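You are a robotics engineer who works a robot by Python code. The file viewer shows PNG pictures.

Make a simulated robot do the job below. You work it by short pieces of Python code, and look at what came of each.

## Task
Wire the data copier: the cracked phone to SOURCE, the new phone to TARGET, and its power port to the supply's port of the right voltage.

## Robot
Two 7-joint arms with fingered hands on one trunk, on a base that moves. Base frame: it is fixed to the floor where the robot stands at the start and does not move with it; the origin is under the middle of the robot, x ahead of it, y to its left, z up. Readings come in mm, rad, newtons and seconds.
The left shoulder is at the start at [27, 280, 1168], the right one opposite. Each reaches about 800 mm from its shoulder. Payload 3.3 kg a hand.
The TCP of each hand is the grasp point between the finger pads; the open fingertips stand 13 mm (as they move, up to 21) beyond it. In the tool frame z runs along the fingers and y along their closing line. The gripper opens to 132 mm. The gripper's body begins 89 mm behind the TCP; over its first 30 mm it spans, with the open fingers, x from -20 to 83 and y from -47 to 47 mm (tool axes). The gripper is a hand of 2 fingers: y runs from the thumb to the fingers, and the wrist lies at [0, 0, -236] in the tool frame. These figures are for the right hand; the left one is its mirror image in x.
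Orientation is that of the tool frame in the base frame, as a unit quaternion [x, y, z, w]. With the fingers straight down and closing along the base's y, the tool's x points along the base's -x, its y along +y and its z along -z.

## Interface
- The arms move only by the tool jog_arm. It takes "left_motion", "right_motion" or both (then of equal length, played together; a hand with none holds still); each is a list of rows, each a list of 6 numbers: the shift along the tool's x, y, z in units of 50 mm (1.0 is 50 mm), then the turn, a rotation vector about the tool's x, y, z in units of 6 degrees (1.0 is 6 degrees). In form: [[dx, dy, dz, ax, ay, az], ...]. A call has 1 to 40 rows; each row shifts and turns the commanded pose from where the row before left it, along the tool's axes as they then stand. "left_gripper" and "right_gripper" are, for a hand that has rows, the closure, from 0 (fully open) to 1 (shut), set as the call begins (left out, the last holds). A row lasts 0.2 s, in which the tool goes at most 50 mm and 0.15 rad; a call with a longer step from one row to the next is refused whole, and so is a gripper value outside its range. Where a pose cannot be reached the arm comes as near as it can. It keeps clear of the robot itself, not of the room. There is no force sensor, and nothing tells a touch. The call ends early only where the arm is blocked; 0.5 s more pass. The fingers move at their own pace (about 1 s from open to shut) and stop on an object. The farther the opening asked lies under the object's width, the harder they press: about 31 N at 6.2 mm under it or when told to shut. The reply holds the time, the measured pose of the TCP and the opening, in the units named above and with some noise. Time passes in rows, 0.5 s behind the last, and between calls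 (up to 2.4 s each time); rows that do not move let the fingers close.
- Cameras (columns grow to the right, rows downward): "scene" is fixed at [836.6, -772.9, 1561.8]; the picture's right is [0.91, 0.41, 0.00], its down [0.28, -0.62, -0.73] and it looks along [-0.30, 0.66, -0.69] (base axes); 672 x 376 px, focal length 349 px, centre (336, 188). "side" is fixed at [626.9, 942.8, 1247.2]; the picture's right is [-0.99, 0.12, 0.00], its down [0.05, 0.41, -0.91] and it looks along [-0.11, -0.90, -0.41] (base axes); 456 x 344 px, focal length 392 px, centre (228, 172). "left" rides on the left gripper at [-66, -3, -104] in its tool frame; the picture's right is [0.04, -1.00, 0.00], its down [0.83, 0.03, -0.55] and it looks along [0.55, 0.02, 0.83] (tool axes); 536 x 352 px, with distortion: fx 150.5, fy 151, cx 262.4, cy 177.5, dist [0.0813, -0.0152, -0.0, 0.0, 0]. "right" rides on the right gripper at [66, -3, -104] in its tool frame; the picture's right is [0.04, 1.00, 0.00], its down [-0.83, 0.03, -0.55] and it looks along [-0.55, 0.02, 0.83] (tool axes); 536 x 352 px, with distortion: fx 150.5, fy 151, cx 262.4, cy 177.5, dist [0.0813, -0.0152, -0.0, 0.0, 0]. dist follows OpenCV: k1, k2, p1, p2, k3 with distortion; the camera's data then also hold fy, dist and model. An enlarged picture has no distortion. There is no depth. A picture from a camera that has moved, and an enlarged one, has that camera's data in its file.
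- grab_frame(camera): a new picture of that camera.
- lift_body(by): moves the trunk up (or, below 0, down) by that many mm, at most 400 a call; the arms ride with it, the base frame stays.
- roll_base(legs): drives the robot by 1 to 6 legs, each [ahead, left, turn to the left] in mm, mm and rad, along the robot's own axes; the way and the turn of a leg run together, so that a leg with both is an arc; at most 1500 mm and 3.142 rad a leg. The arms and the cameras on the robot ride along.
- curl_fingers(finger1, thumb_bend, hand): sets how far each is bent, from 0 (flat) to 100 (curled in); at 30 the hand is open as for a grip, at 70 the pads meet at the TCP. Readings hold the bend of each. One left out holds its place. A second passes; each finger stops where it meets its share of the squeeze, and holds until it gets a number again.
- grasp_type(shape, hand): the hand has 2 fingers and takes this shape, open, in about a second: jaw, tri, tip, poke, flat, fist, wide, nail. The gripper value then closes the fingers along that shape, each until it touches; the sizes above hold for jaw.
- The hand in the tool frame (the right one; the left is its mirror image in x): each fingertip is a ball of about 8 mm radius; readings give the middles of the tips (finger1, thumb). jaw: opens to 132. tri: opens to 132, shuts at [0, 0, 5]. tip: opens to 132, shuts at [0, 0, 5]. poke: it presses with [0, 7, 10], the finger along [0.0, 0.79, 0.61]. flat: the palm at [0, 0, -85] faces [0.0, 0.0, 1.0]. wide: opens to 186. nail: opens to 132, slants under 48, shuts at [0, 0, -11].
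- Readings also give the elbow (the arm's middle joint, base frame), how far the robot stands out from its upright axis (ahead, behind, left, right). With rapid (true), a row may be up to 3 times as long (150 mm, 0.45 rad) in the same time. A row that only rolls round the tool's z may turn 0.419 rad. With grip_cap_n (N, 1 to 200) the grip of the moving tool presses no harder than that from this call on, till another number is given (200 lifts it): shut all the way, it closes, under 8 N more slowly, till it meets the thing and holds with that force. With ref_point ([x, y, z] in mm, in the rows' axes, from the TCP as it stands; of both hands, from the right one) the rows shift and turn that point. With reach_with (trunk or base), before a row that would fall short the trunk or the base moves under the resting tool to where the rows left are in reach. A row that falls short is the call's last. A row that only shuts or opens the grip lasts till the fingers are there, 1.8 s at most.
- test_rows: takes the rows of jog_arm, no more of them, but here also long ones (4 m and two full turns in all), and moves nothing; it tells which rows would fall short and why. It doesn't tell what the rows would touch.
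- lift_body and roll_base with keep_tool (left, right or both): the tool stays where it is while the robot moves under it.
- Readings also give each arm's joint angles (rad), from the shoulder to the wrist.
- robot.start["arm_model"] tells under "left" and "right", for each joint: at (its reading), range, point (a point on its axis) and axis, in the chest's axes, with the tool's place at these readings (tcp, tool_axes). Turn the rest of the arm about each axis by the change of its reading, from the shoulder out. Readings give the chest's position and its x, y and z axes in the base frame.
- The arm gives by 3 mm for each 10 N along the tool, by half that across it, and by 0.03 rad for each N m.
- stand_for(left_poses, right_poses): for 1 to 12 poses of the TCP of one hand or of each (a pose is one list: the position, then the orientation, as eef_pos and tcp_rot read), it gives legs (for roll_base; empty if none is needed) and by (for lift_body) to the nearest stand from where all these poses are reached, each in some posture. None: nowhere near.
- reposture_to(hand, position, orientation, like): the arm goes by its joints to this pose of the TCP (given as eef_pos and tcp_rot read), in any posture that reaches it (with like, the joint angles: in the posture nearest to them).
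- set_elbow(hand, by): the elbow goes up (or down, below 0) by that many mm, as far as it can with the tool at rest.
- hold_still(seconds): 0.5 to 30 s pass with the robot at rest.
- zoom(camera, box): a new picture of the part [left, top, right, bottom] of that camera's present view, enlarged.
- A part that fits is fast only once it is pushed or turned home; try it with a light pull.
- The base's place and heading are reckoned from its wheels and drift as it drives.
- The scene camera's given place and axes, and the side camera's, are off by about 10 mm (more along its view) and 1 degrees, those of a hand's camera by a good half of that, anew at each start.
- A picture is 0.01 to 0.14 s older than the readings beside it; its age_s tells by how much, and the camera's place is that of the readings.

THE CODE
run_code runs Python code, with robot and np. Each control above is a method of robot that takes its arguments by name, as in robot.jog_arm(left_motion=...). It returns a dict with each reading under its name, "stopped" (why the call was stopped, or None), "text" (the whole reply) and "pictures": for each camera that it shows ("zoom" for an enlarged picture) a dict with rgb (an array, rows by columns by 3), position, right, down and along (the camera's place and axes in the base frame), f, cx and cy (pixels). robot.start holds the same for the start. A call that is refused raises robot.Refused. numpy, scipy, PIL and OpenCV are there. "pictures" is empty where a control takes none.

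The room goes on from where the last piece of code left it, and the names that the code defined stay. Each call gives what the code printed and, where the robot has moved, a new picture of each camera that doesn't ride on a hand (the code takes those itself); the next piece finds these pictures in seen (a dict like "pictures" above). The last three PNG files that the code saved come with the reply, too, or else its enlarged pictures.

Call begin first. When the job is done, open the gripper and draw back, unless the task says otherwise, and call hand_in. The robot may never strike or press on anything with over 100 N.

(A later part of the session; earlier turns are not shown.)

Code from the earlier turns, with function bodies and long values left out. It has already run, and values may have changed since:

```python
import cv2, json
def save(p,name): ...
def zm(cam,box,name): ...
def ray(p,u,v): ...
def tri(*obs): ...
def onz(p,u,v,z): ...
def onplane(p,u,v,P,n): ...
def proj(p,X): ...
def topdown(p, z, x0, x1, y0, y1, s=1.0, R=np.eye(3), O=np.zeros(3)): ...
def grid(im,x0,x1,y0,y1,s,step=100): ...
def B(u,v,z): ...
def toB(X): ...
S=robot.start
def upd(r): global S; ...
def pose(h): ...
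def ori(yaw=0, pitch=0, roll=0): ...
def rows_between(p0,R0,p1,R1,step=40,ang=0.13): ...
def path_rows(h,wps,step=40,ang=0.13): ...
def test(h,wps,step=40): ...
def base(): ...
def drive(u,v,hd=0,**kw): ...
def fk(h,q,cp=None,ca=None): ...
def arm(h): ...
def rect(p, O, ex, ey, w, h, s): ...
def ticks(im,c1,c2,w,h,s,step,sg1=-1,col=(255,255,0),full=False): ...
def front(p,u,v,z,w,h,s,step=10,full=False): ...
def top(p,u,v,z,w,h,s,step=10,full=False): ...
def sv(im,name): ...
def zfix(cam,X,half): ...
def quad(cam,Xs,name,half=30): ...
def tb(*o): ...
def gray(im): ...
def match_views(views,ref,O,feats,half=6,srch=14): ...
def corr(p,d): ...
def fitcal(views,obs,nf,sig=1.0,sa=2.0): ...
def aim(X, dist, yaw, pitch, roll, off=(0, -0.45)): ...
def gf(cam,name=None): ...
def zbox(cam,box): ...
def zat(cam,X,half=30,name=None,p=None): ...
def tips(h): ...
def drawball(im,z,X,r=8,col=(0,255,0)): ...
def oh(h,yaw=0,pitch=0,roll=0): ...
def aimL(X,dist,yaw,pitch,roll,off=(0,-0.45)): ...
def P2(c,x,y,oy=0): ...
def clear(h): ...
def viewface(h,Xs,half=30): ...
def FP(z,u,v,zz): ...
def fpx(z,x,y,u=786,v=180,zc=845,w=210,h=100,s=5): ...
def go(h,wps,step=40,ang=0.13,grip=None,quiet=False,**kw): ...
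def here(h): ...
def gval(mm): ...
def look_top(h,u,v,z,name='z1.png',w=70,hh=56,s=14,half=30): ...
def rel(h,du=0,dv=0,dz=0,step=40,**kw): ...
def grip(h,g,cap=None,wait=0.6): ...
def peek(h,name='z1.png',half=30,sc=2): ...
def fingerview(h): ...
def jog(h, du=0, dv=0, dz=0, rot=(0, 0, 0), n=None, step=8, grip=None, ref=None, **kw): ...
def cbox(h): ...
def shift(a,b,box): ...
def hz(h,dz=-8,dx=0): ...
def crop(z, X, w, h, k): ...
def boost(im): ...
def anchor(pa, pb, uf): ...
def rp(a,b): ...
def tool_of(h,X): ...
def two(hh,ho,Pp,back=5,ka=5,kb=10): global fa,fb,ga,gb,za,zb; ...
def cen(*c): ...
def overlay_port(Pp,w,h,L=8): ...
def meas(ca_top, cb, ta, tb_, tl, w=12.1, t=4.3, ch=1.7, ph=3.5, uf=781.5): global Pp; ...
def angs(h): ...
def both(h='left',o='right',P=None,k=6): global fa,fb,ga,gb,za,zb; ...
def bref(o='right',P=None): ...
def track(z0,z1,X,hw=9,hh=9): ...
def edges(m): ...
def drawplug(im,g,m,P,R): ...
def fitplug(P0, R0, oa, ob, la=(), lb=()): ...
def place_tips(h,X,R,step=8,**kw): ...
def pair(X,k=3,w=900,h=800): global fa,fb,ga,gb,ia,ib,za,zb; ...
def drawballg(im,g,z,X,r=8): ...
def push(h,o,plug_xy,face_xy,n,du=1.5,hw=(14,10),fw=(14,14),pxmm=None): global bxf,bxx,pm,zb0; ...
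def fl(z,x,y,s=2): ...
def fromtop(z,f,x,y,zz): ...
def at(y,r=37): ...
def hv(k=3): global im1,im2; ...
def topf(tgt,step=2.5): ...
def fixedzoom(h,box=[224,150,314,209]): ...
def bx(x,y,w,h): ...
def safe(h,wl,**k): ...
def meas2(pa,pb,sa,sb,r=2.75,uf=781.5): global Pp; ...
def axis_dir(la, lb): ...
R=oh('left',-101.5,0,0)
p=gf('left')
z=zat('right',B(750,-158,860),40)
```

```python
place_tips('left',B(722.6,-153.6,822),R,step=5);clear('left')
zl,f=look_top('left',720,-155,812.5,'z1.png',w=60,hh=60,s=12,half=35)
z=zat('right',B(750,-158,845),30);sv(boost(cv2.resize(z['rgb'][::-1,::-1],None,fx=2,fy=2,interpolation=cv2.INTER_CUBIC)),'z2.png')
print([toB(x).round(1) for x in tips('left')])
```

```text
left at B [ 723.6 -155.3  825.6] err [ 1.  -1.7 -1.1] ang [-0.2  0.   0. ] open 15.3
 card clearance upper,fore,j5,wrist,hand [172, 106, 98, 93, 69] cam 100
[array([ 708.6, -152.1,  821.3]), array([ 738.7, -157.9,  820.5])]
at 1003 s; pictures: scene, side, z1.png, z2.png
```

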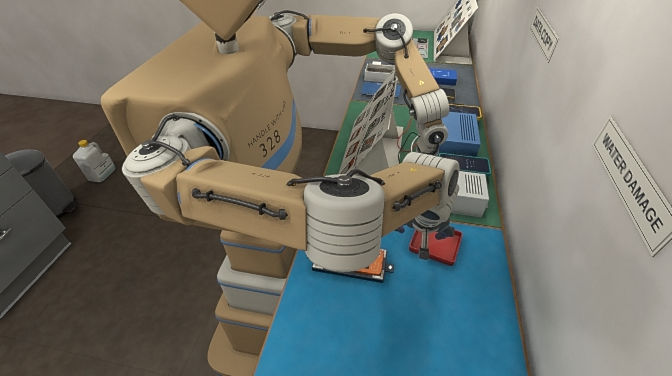

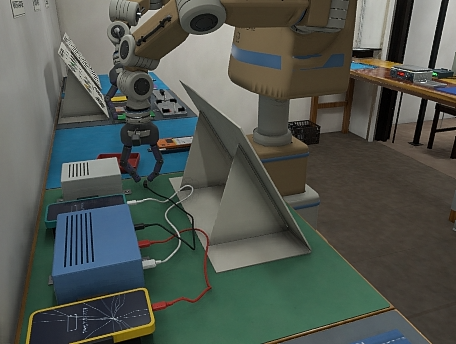

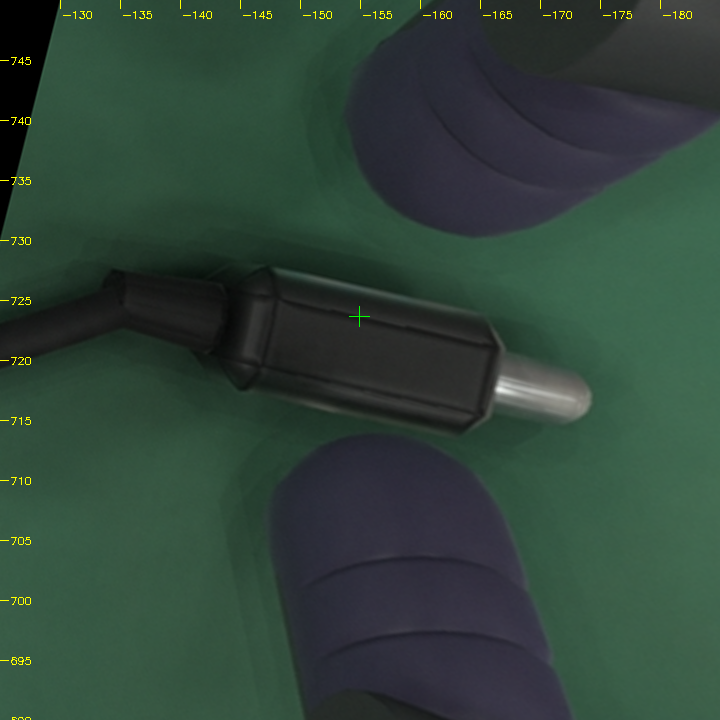

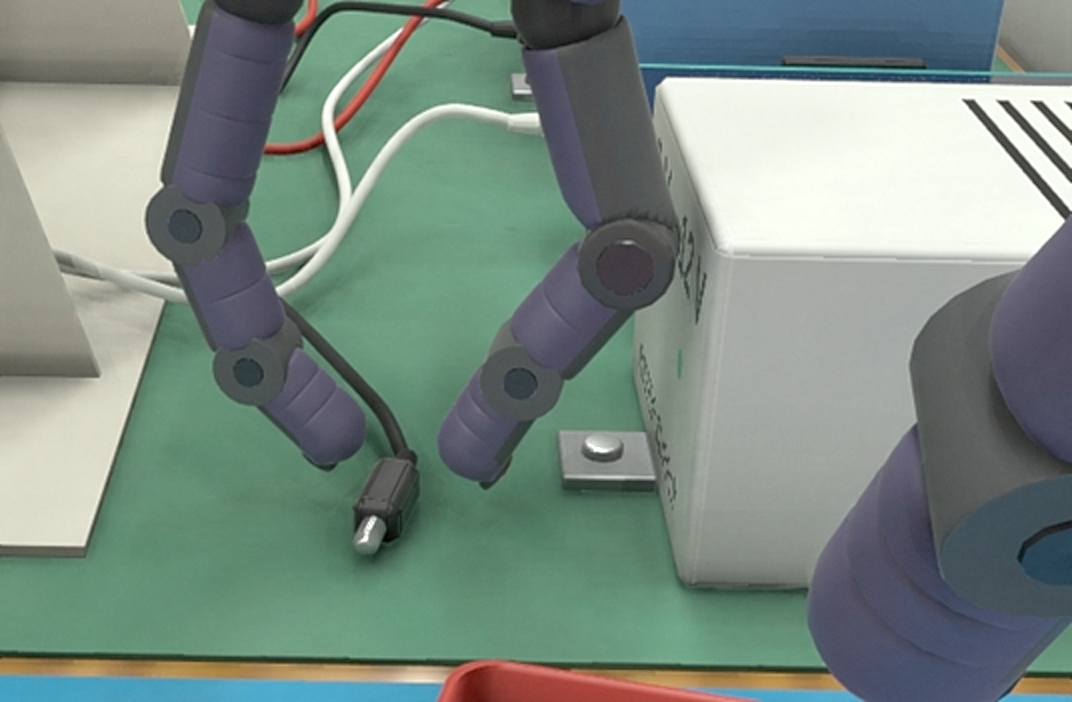

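```python
jog('left',du=-2.0,dv=2.2,dz=-3,step=2)
peek('left','z3.png')
print([toB(x).round(1) for x in tips('left')])
jog('left',dz=-9,step=3)
print(here('left'),[toB(x).round(1) for x in tips('left')]);clear('left')
grip('left',1.0,cap=10,wait=0.8)
peek('left','z1.png')
jog('left',du=-2,dz=10,step=4)
grip('left',1.0,cap=18,wait=1.5)
peek('left','z2.png')
```

```text
[array([ 706.9, -149. ,  818.6]), array([ 737. , -154.9,  817.8])]
[ 721.887 -152.484  814.2  ] [array([ 706.8, -149.2,  809.9]), array([ 737. , -155.1,  809.1])]
 card clearance upper,fore,j5,wrist,hand [155, 98, 94, 88, 64] cam 95
left open 6.9 [[-0.1, 11.1, 5.1], [-0.6, -10.8, 4.2]]
left open 6.7 [[-0.1, 11.1, 5.1], [-0.6, -10.8, 4.2]]
at 1010 s; pictures: scene, side, z3.png, z1.png, z2.png
```

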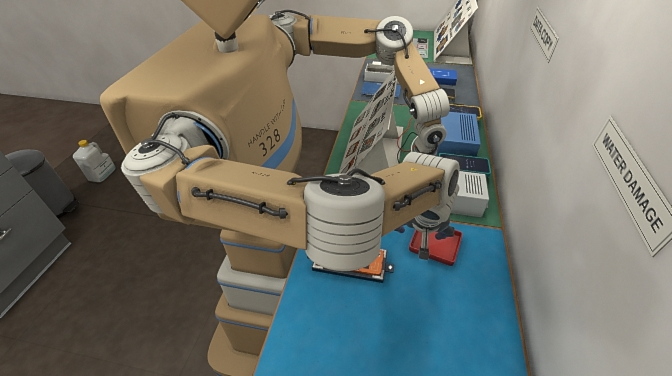

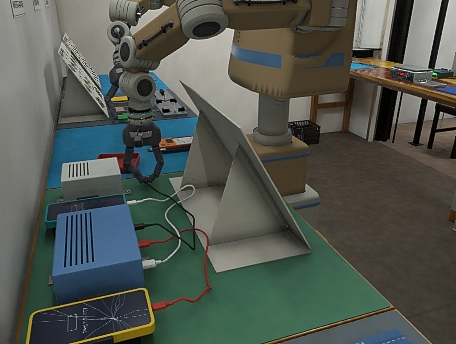

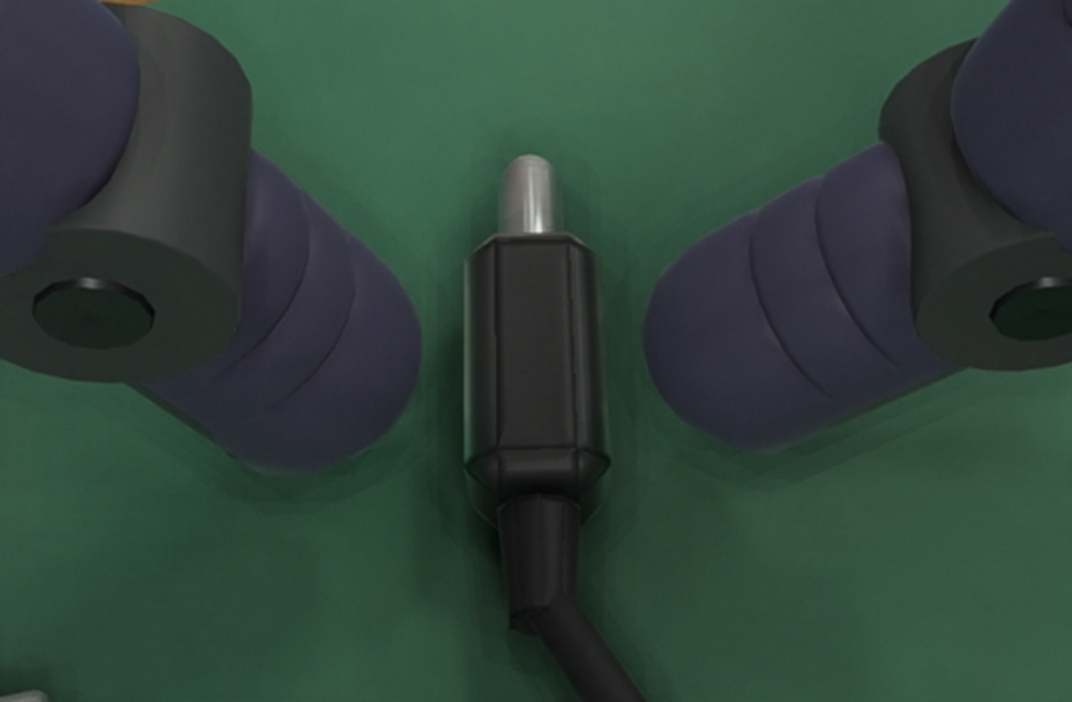

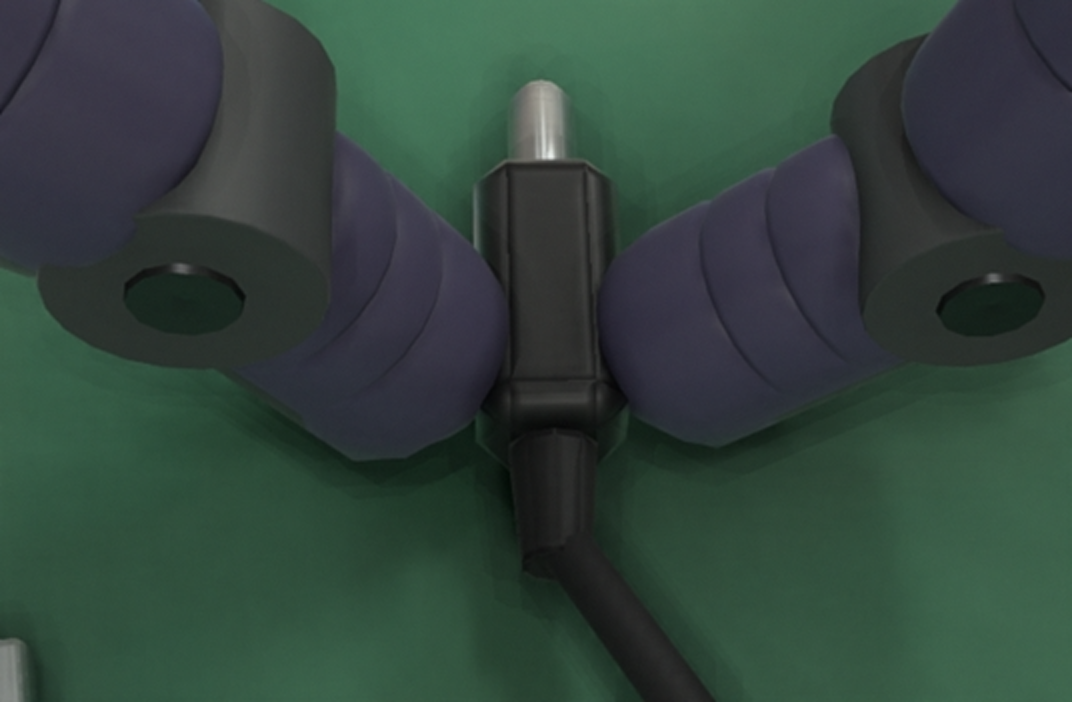

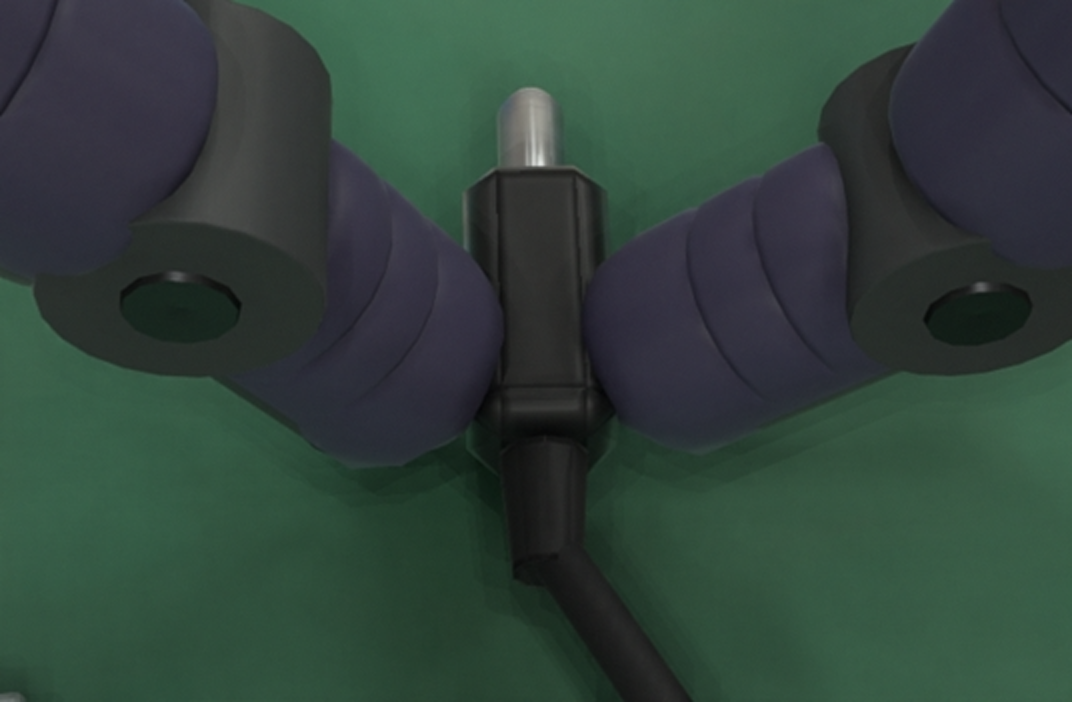

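```python
safe('right',[(B(720,-345,895),ori(88,25))],step=15)
wl=[(B(720,-152,870),oh('left',-100,0,0)),(B(738,-152,872),oh('left',-55,0,0)),(B(748,-153,872),oh('left',-5,0,0))]
safe('left',wl,step=7,ang=0.08);clear('left')
safe('left',[(B(749,-154,848),oh('left',0,0,0))],step=6);clear('left')
Pp=B(785,-155,841)
two('left','right',Pp,back=10,ka=3.5,kb=7)
z=zat('left',B(785,-130,850),45);sv(boost(cv2.resize(z['rgb'][::-1,::-1],None,fx=2,fy=2,interpolation=cv2.INTER_CUBIC)),'z3.png')
```

```text
right at B [ 719.9 -347.   894.1] err [-0.1 -2.  -0.9] ang [-0.  -0.2 -0.1] open 69.3
left at B [ 747.4 -152.5  871.7] err [-0.6  0.5 -0.3] ang [0.  0.1 0. ] open 6.8
 card clearance upper,fore,j5,wrist,hand [165, 145, 134, 124, 99] cam 30
left at B [ 749.7 -155.6  848.4] err [ 0.7 -1.6  0.4] ang [ 0.1 -0.1 -0. ] open 6.8
 card clearance upper,fore,j5,wrist,hand [147, 126, 128, 121, 97] cam 26
at 1018 s; pictures: scene, side, z1.png, z2.png, z3.png
```

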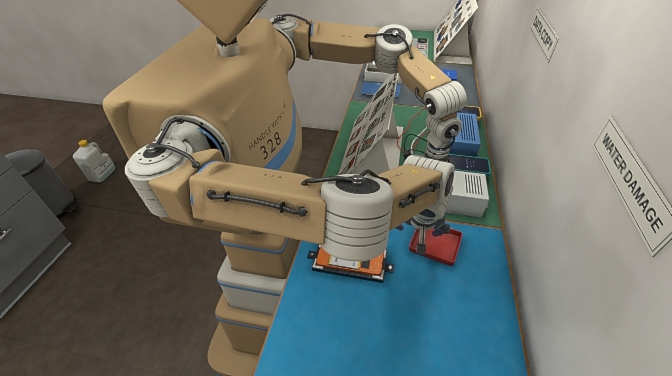

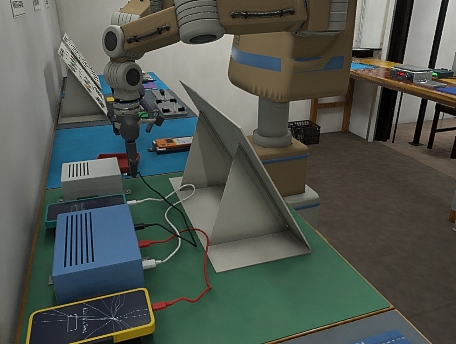

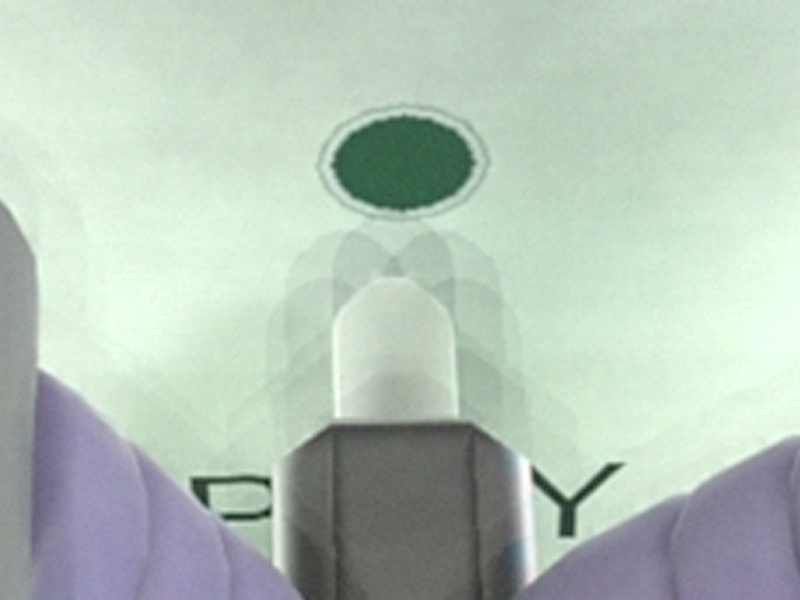

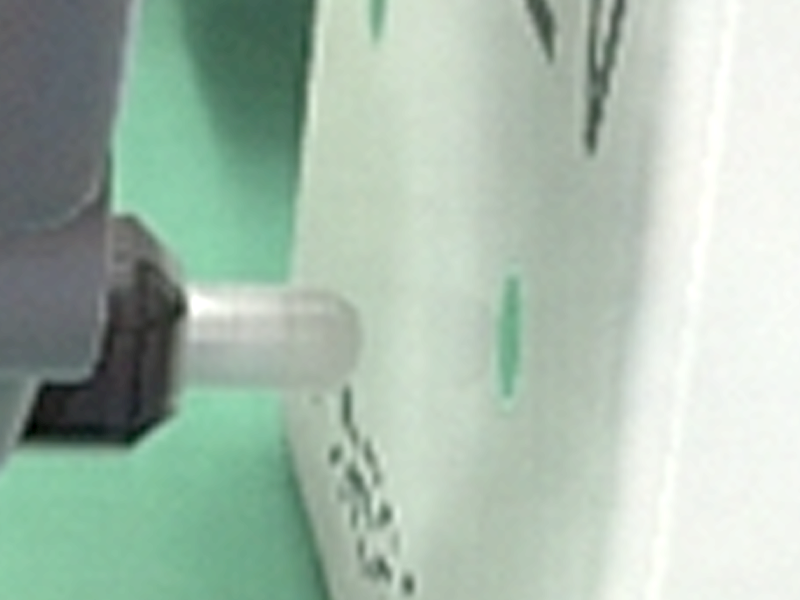

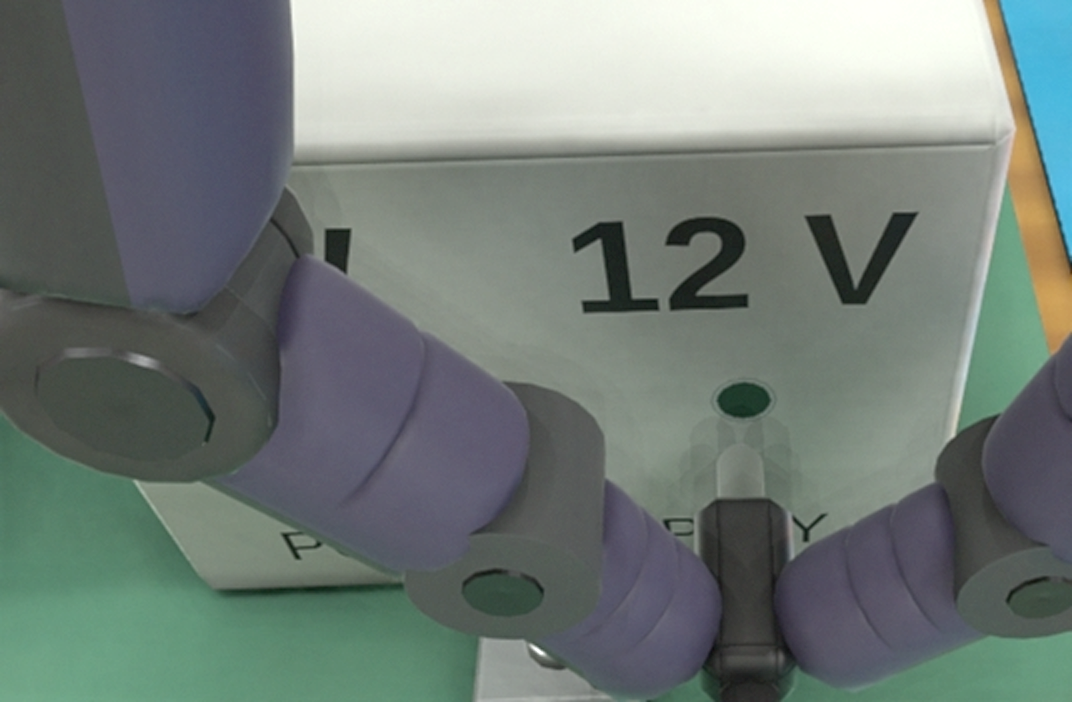

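```python
c,X=meas2((404,162),(511,338),(394,322),(325,339),r=1.8,uf=785)
axis_dir([(403,430),(409,560)],[(190,283),(320,288)])
jog('left',du=float(-c[0])-1.5,dv=float(-c[1]),dz=float(-c[2]),step=1.5)
two('left','right',Pp,back=10,ka=3.5,kb=7);print(here('left'),angs('left'))
```

```text
port [ 785.  -155.6  839.3] tip rel [-7.63  0.84 -0.59] res [0.1, 0.1] shiftB [ 4.  -0.6  0.3]
yaw -0.2 nose up -0.9
[ 755.733 -156.384  848.3  ] [ 0.1  -0.13 -0.01]
at 1020 s; pictures: scene, side, z1.png, z2.png
```

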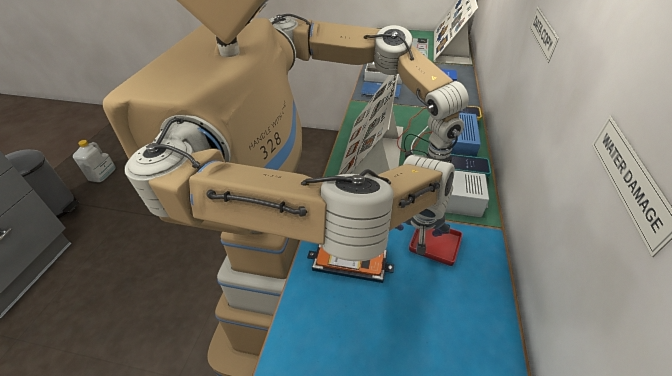

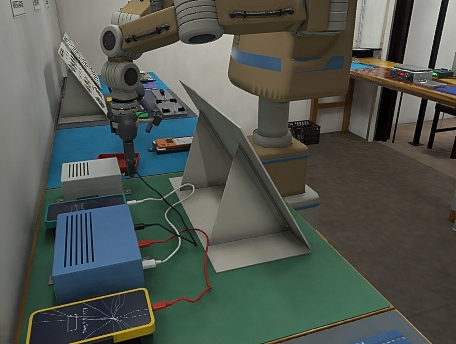

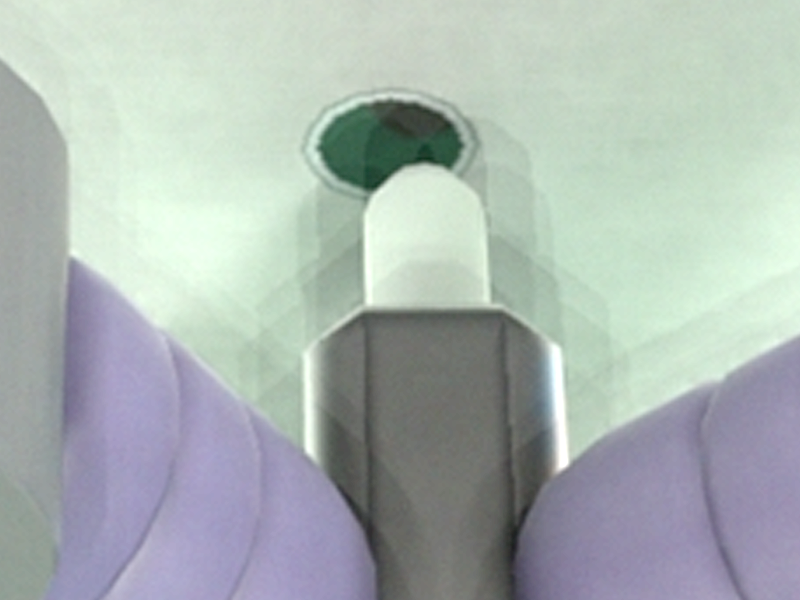

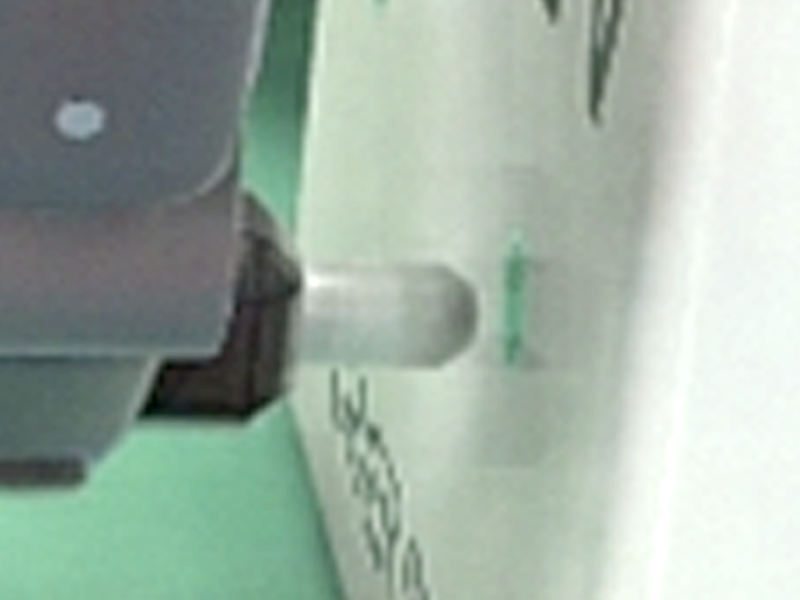

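```python
c,X=meas2((391,144),(515,304),(425,208),(443,316),r=1.8,uf=785)
jog('left',du=float(-c[0])-0.5,dv=float(-c[1])*0.8,dz=float(-c[2])*0.8,step=1)
two('left','right',Pp,back=10,ka=3.5,kb=7);print(here('left'),angs('left'))
```

```text
port [ 785.  -155.5  838.5] tip rel [-2.1  -1.46 -0.14] res [0.0, 0.0] shiftB [ 3.9 -0.9 -0.3]
[ 755.662 -154.833  847.9  ] [ 0.2  -0.25 -0.01]
at 1021 s; pictures: scene, side, z1.png, z2.png
```

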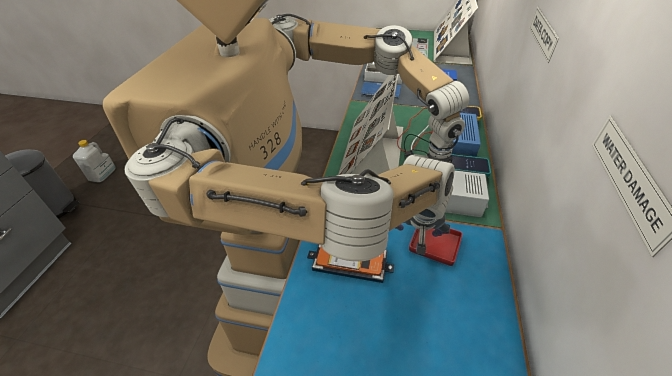

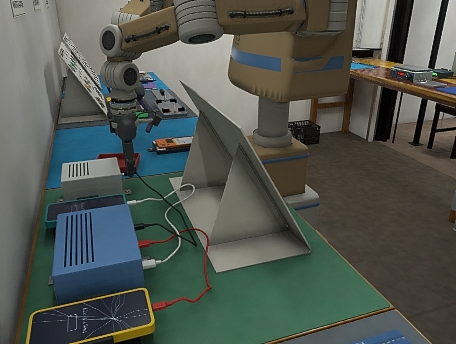

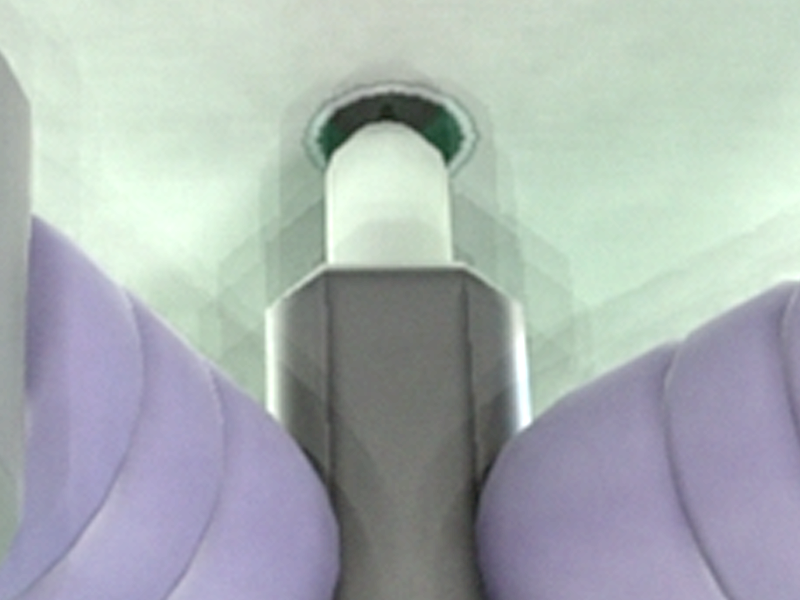

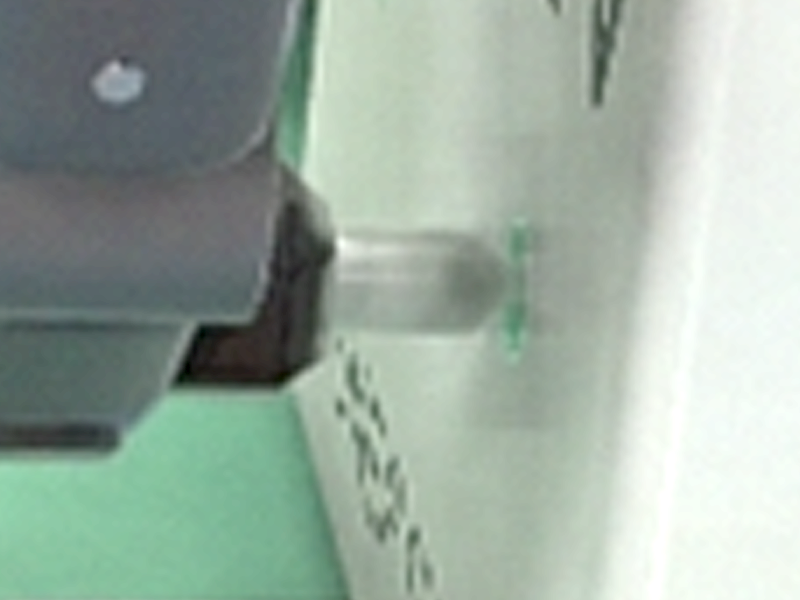

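```python
c,X=meas2((392,137),(517,288),(387,167),(474,282),r=1.8,uf=785)
jog('left',du=1.5,dv=float(-c[1])*0.6,dz=float(-c[2])*0.6,step=0.75)
for i in range(2): jog('left',du=1.5,step=0.75)
grip('left',1.0,cap=24,wait=0.5)
both('left','right',k=5)
```

```text
port [ 785.  -155.5  838. ] tip rel [-0.33  0.3   0.23] res [0.1, 0.1] shiftB [ 3.8 -1.1 -0.8]
left open 7.1 [[0.1, 9.2, 3.6], [-0.6, -10.8, 4.2]]
[ 759.54  -156.293  848.   ] 7.1 [[0.1, 9.2, 3.6], [-0.6, -10.8, 4.2]] [ 0.1  -0.13  0.1 ]
at 1024 s; pictures: scene, side, z1.png, z2.png
```

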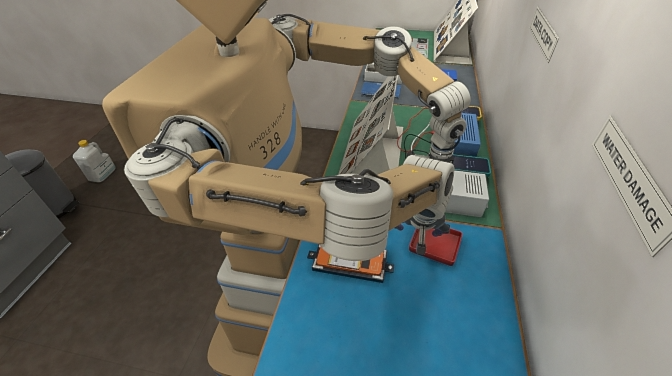

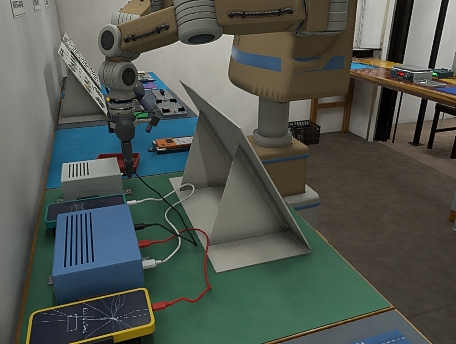

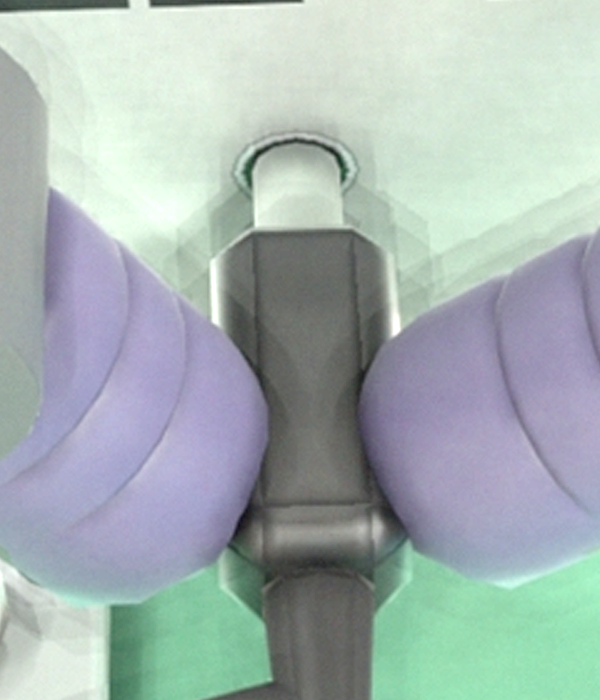

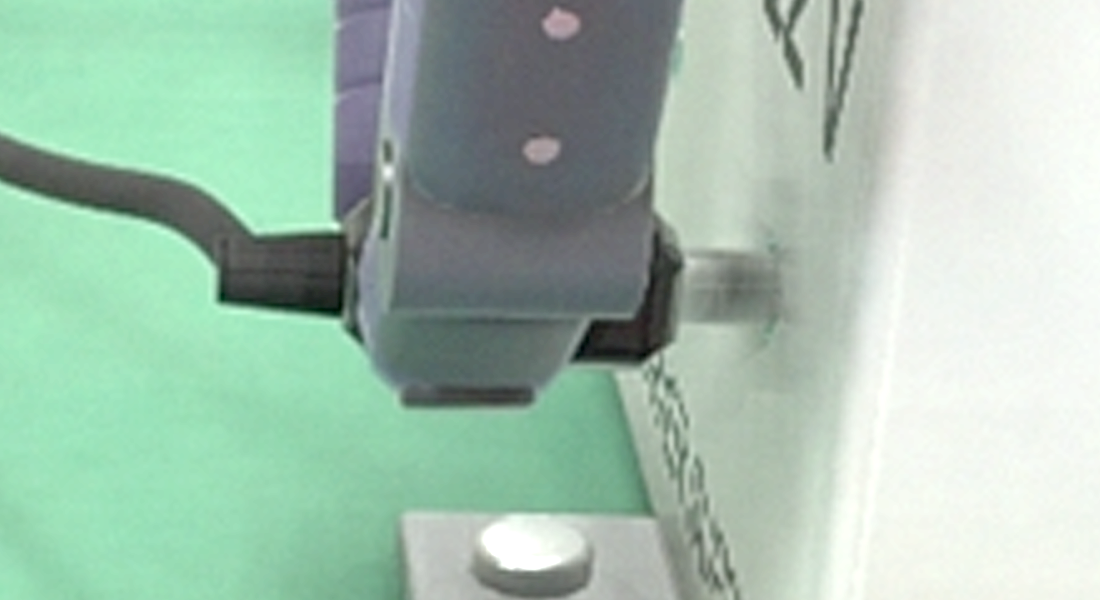

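```python
push('left','right',(240,280),(835,125),6,hw=(12,8),fw=(8,12))
both('left','right',k=5)
```

```text
[ 761.5 -157.8  849.6] plug 1.1 (-3.11, 1.96, 0.99) (-0.08, -0.98, 0.95)
[ 761.  -155.5  848.6] plug 1.9 (-5.37, 1.02, 0.99) (-0.14, -2.06, 0.91)
[ 763.1 -156.3  848.6] plug 2.77 (-7.71, 0.28, 0.98) (-0.06, -0.87, 0.95)
[ 763.7 -156.2  849. ] plug 2.97 (-8.13, 2.29, 0.98) (0.05, 0.79, 0.95)
[ 765.2 -156.1  849.7] plug 5.81 (-16.06, 1.38, 0.96) (-0.05, -0.9, 0.93)
[ 766.1 -157.   849.1] plug 6.5 (-17.97, 1.24, 0.98) (-0.04, -0.3, 0.9)
[ 766.137 -157.015  849.1  ] 7.2 [[0.1, 9.2, 3.6], [-0.6, -10.8, 4.2]] [0.14 0.22 0.1 ]
at 1033 s; pictures: scene, side, z1.png, z2.png
```

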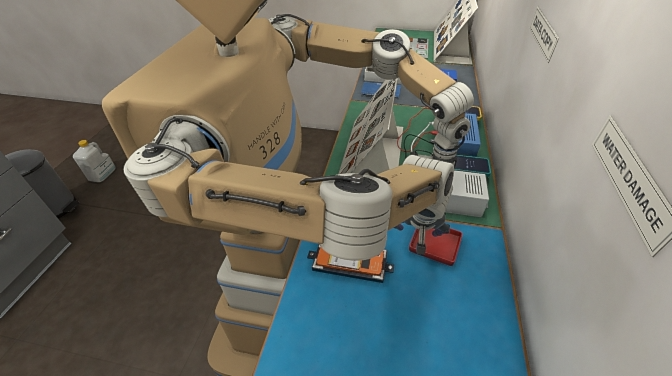

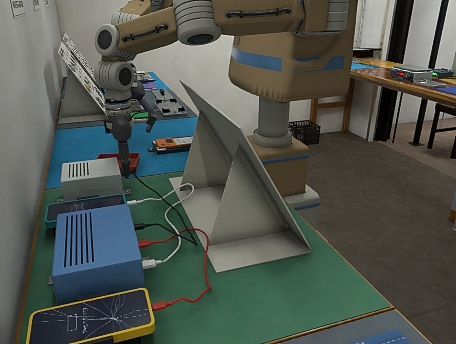

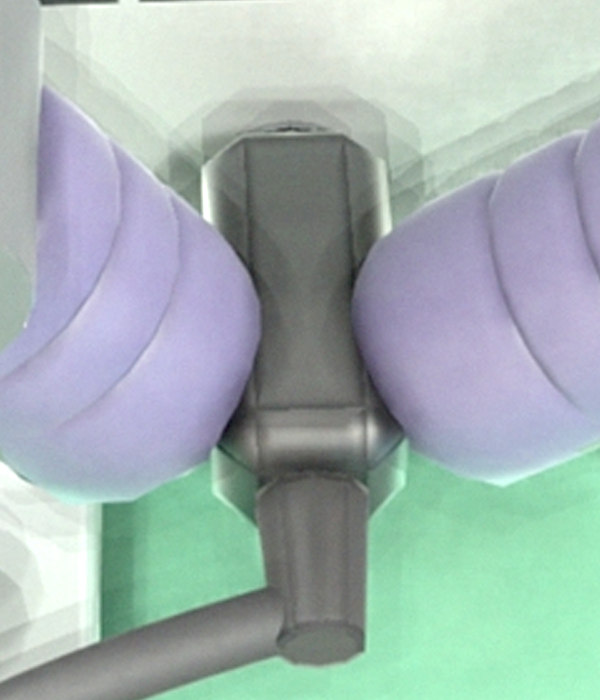

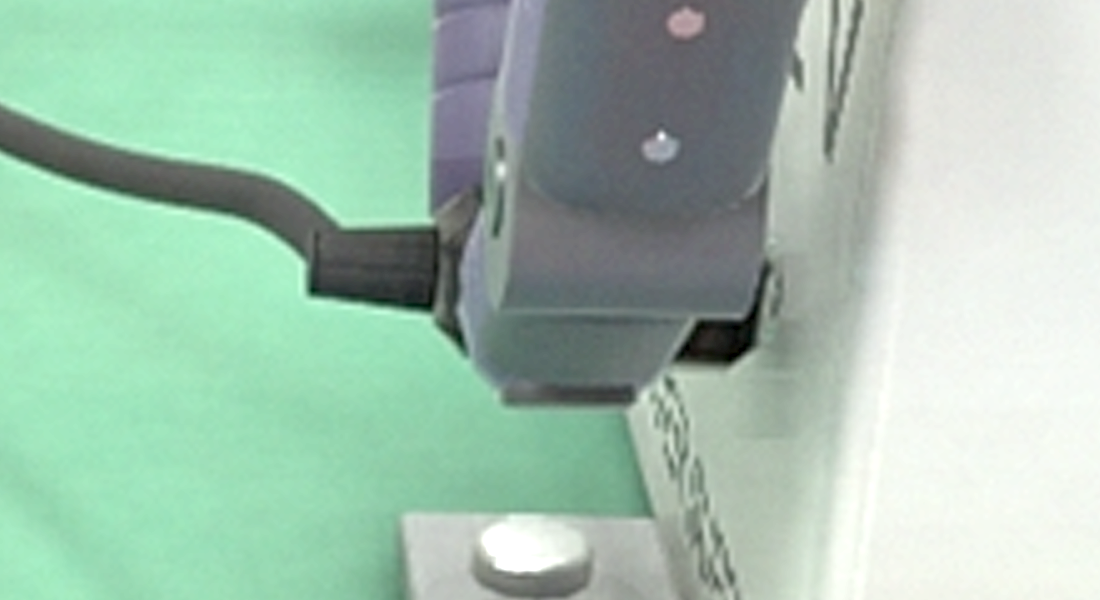

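```python
push('left','right',None,None,2)
jog('left',du=-5.5,step=1)
grip('left',gval(26),wait=0.8)
jog('left',du=-6,dz=45,step=8)
both('left','right',k=5)
safe('left',[(B(755,-120,960),oh('left',-10,0,0))],step=12,grip=0.0)
p=gf('left');sv(cv2.resize(p['rgb'][::-1,::-1],None,fx=2,fy=2,interpolation=cv2.INTER_CUBIC),'z3.png')
```

```text
[ 767.2 -156.3  846.9] plug 7.06 (-19.43, -1.16, 0.98) (0.02, 0.1, 0.84)
[ 767.4 -156.5  846.9] plug 7.07 (-21.38, -0.91, 0.98) (-1.89, 0.93, 0.75)
left open 26.6 [[0.7, 20.7, 4.8], [-0.1, -22.5, 5.2]]
[ 760.815 -155.138  894.3  ] 26.6 [[0.7, 20.7, 4.8], [-0.1, -22.5, 5.2]] [ 0.22 -0.14 -0.01]
left at B [ 755.7 -119.3  958.6] err [ 0.7  0.7 -1.4] ang [ 0.1 -0.1 -0.2] open 130.9
at 1043 s; pictures: scene, side, z1.png, z2.png, z3.png
```

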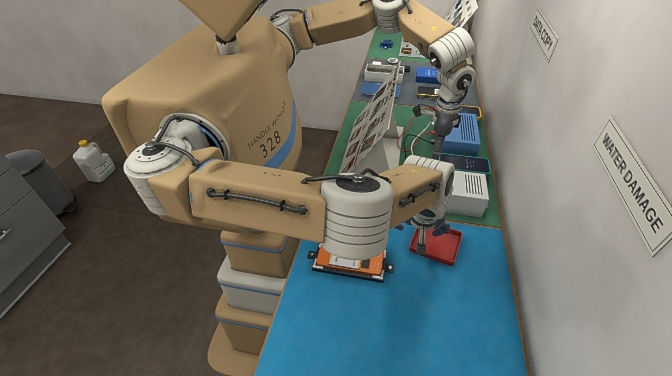

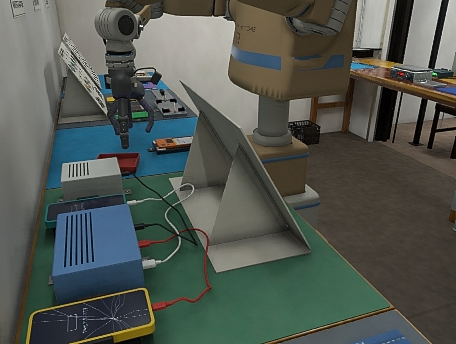

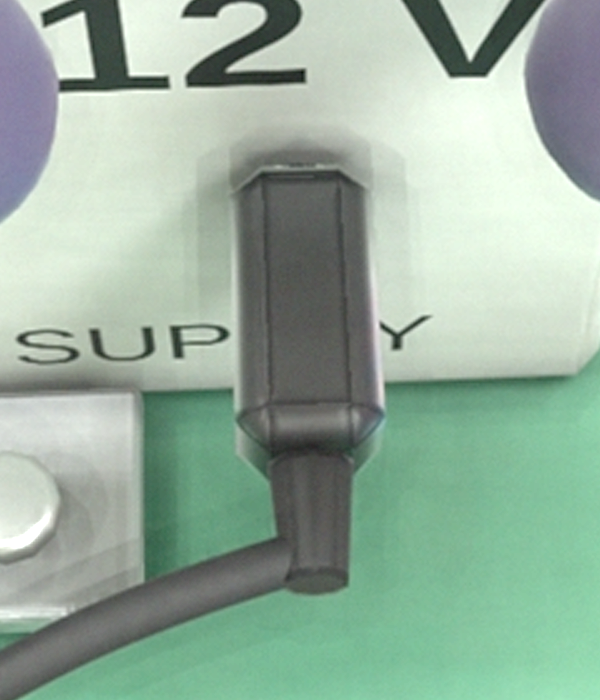

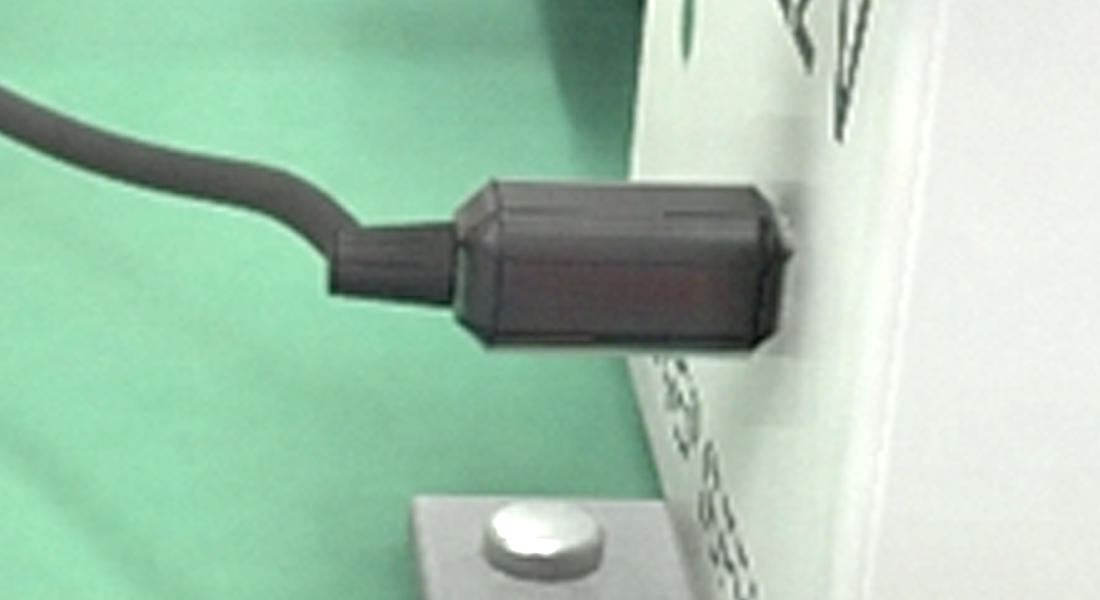

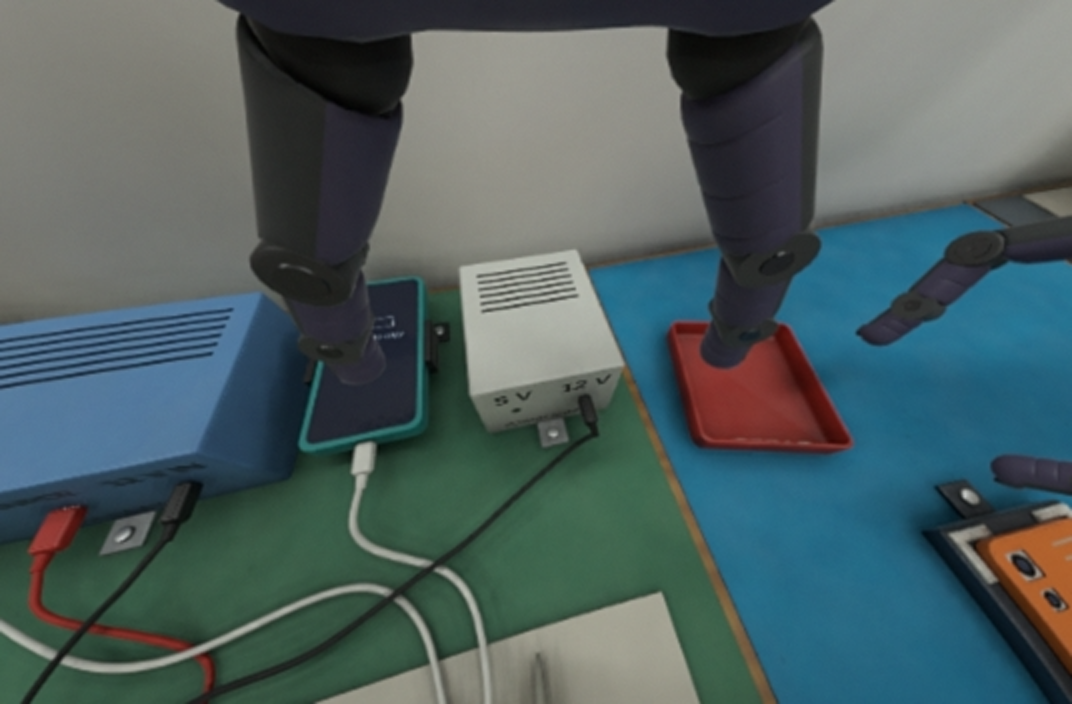

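```python
safe('right',[(B(720,-420,1000),ori(88,10))],step=25,grip=0.0)
safe('left',[(B(760,10,935),oh('left',0,0,0))],step=15);clear('left')
def shot(X,half=30):
    z=zat('left',X,half);return boost(z['rgb'][::-1,::-1])
a1=shot(B(775,8,841));a2=shot(B(860,8,850))
safe('left',[(B(760,110,935),oh('left',0,0,0))],step=15);clear('left')
a3=shot(B(775,109,841))
drive(277,-100);clear('left');print(here('left'),here('right'))
safe('left',[(B(760,338,935),oh('left',0,0,0))],step=15)
a4=shot(B(775,340,841));a5=shot(B(860,340,850))
safe('left',[(B(760,204,935),oh('left',0,0,0))],step=15)
a6=shot(B(775,204,841),36)
h_=min(x.shape[0] for x in(a1,a2,a3,a4,a5,a6))
sv(np.vstack([np.hstack([a1[:h_],a2[:h_]]),np.hstack([a4[:h_],a5[:h_]])]),'z1.png');sv(np.hstack([a6[:h_],a3[:h_]]),'z2.png')
```

```text
right at B [ 719.9 -418.4 1000.6] err [-0.1  1.6  0.6] ang [0.3 0.2 0.2] open 131.2
left at B [760.6   9.9 936. ] err [ 0.6 -0.1  1. ] ang [-0.3  0.   0.1] open 130.9
 card clearance upper,fore,j5,wrist,hand [226, 198, 175, 148, 120] cam 50
left at B [758.6 110.5 935.3] err [-1.4  0.5  0.3] ang [-0.1  0.  -0. ] open 130.9
 card clearance upper,fore,j5,wrist,hand [228, 192, 171, 145, 117] cam 47
base B [ 276.1 -100.5    0. ] hd 0.4
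 card clearance upper,fore,j5,wrist,hand [239, 200, 186, 161, 137] cam 86
[756.539 326.12  934.9  ] [ 717.73  -203.469  998.1  ]
left at B [759.8 336.8 936.4] err [-0.2 -1.2  1.4] ang [-0.1  0.   0.1] open 130.9
left at B [758.2 203.3 934. ] err [-1.8 -0.7 -1. ] ang [ 0.  0. -0.] open 130.9
at 1055 s; pictures: scene, side, z1.png, z2.png
```

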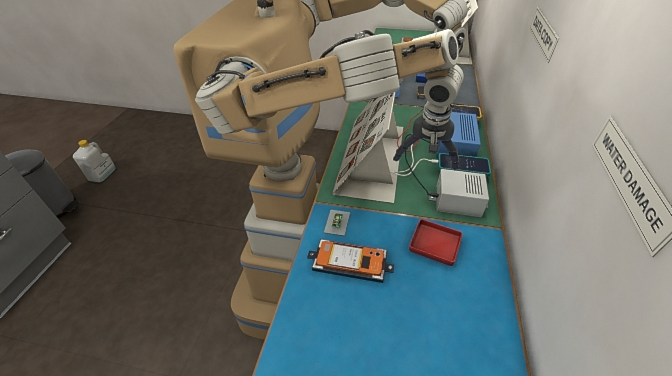

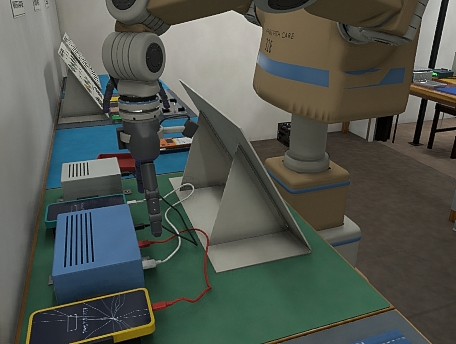

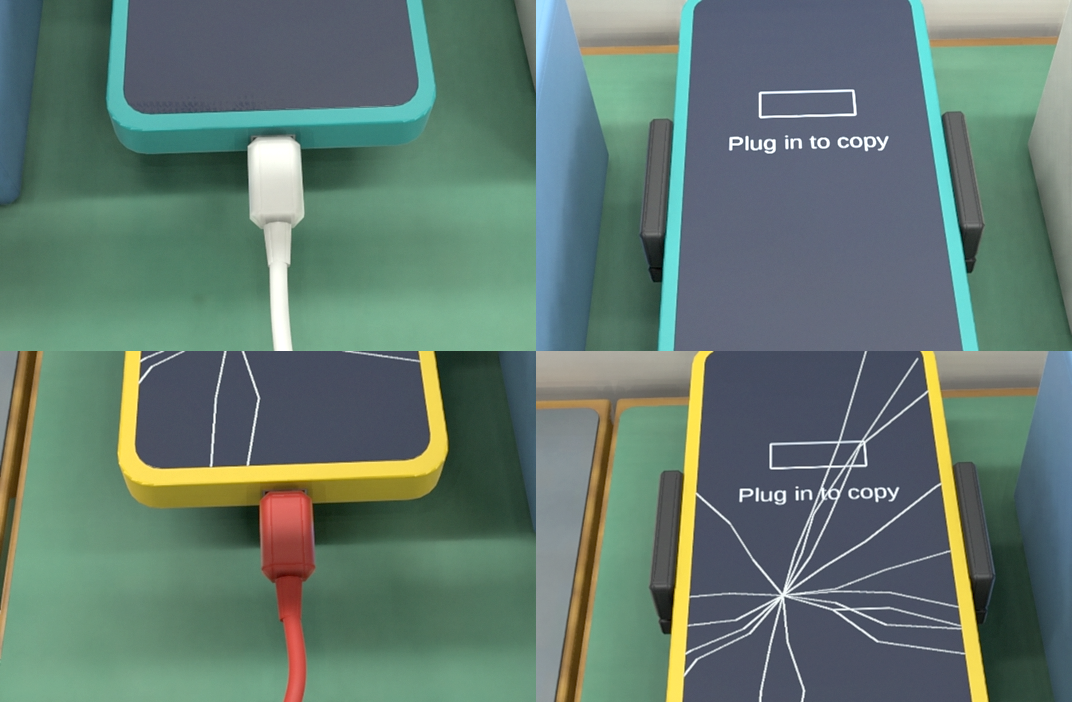

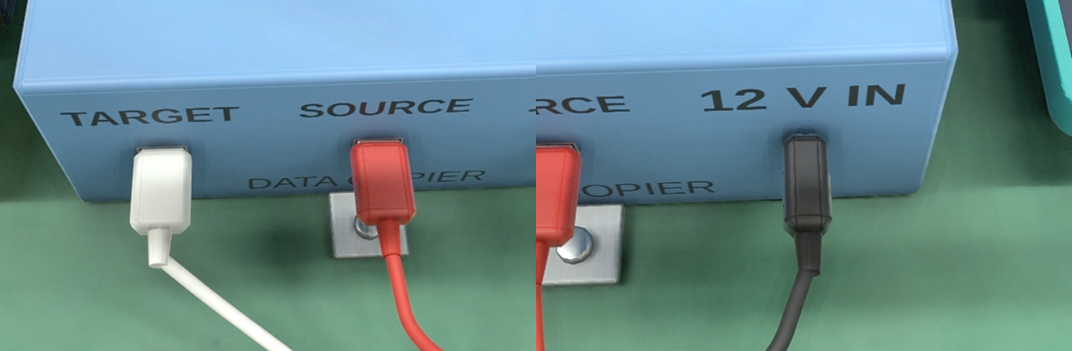

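```python
upd(robot.lift_body(by=240));print(here('left'),here('right'));clear('left');clear('right')
assert min(here('left')[2],here('right')[2])>1150
drive(20,-60);print(here('left'),here('right'),S['left_opening'],S['right_opening'])
upd(robot.hold_still(seconds=3))
a=robot.start['pictures']['side']['rgb'];b=robot.grab_frame(camera='side')['pictures']['side']['rgb']
sv(cv2.resize(np.hstack([a,b]),None,fx=1.5,fy=1.5,interpolation=cv2.INTER_CUBIC),'z1.png')
a=robot.start['pictures']['scene']['rgb'];b=robot.grab_frame(camera='scene')['pictures']['scene']['rgb']
sv(cv2.resize(np.hstack([a[20:330,280:540],b[20:330,280:540]]),None,fx=2.4,fy=2.4,interpolation=cv2.INTER_CUBIC),'z2.png')
zm('side',[20,150,260,330],'z3.png')
```

```text
[ 760.28   204.328 1171.8  ] [ 718.751 -201.133 1239.   ]
 card clearance upper,fore,j5,wrist,hand [432, 423, 372, 322, 177] cam 219
 card clearance upper,fore,j5,wrist,hand [519, 487, 426, 372, 204] cam 310
base B [ 15.1 -59.8   0. ] hd 0.1
[ 500.155  245.384 1174.5  ] [ 455.596 -161.769 1240.6  ] 130.9 131.2
at 1064 s; pictures: scene, side, z1.png, z2.png, z3.png
```

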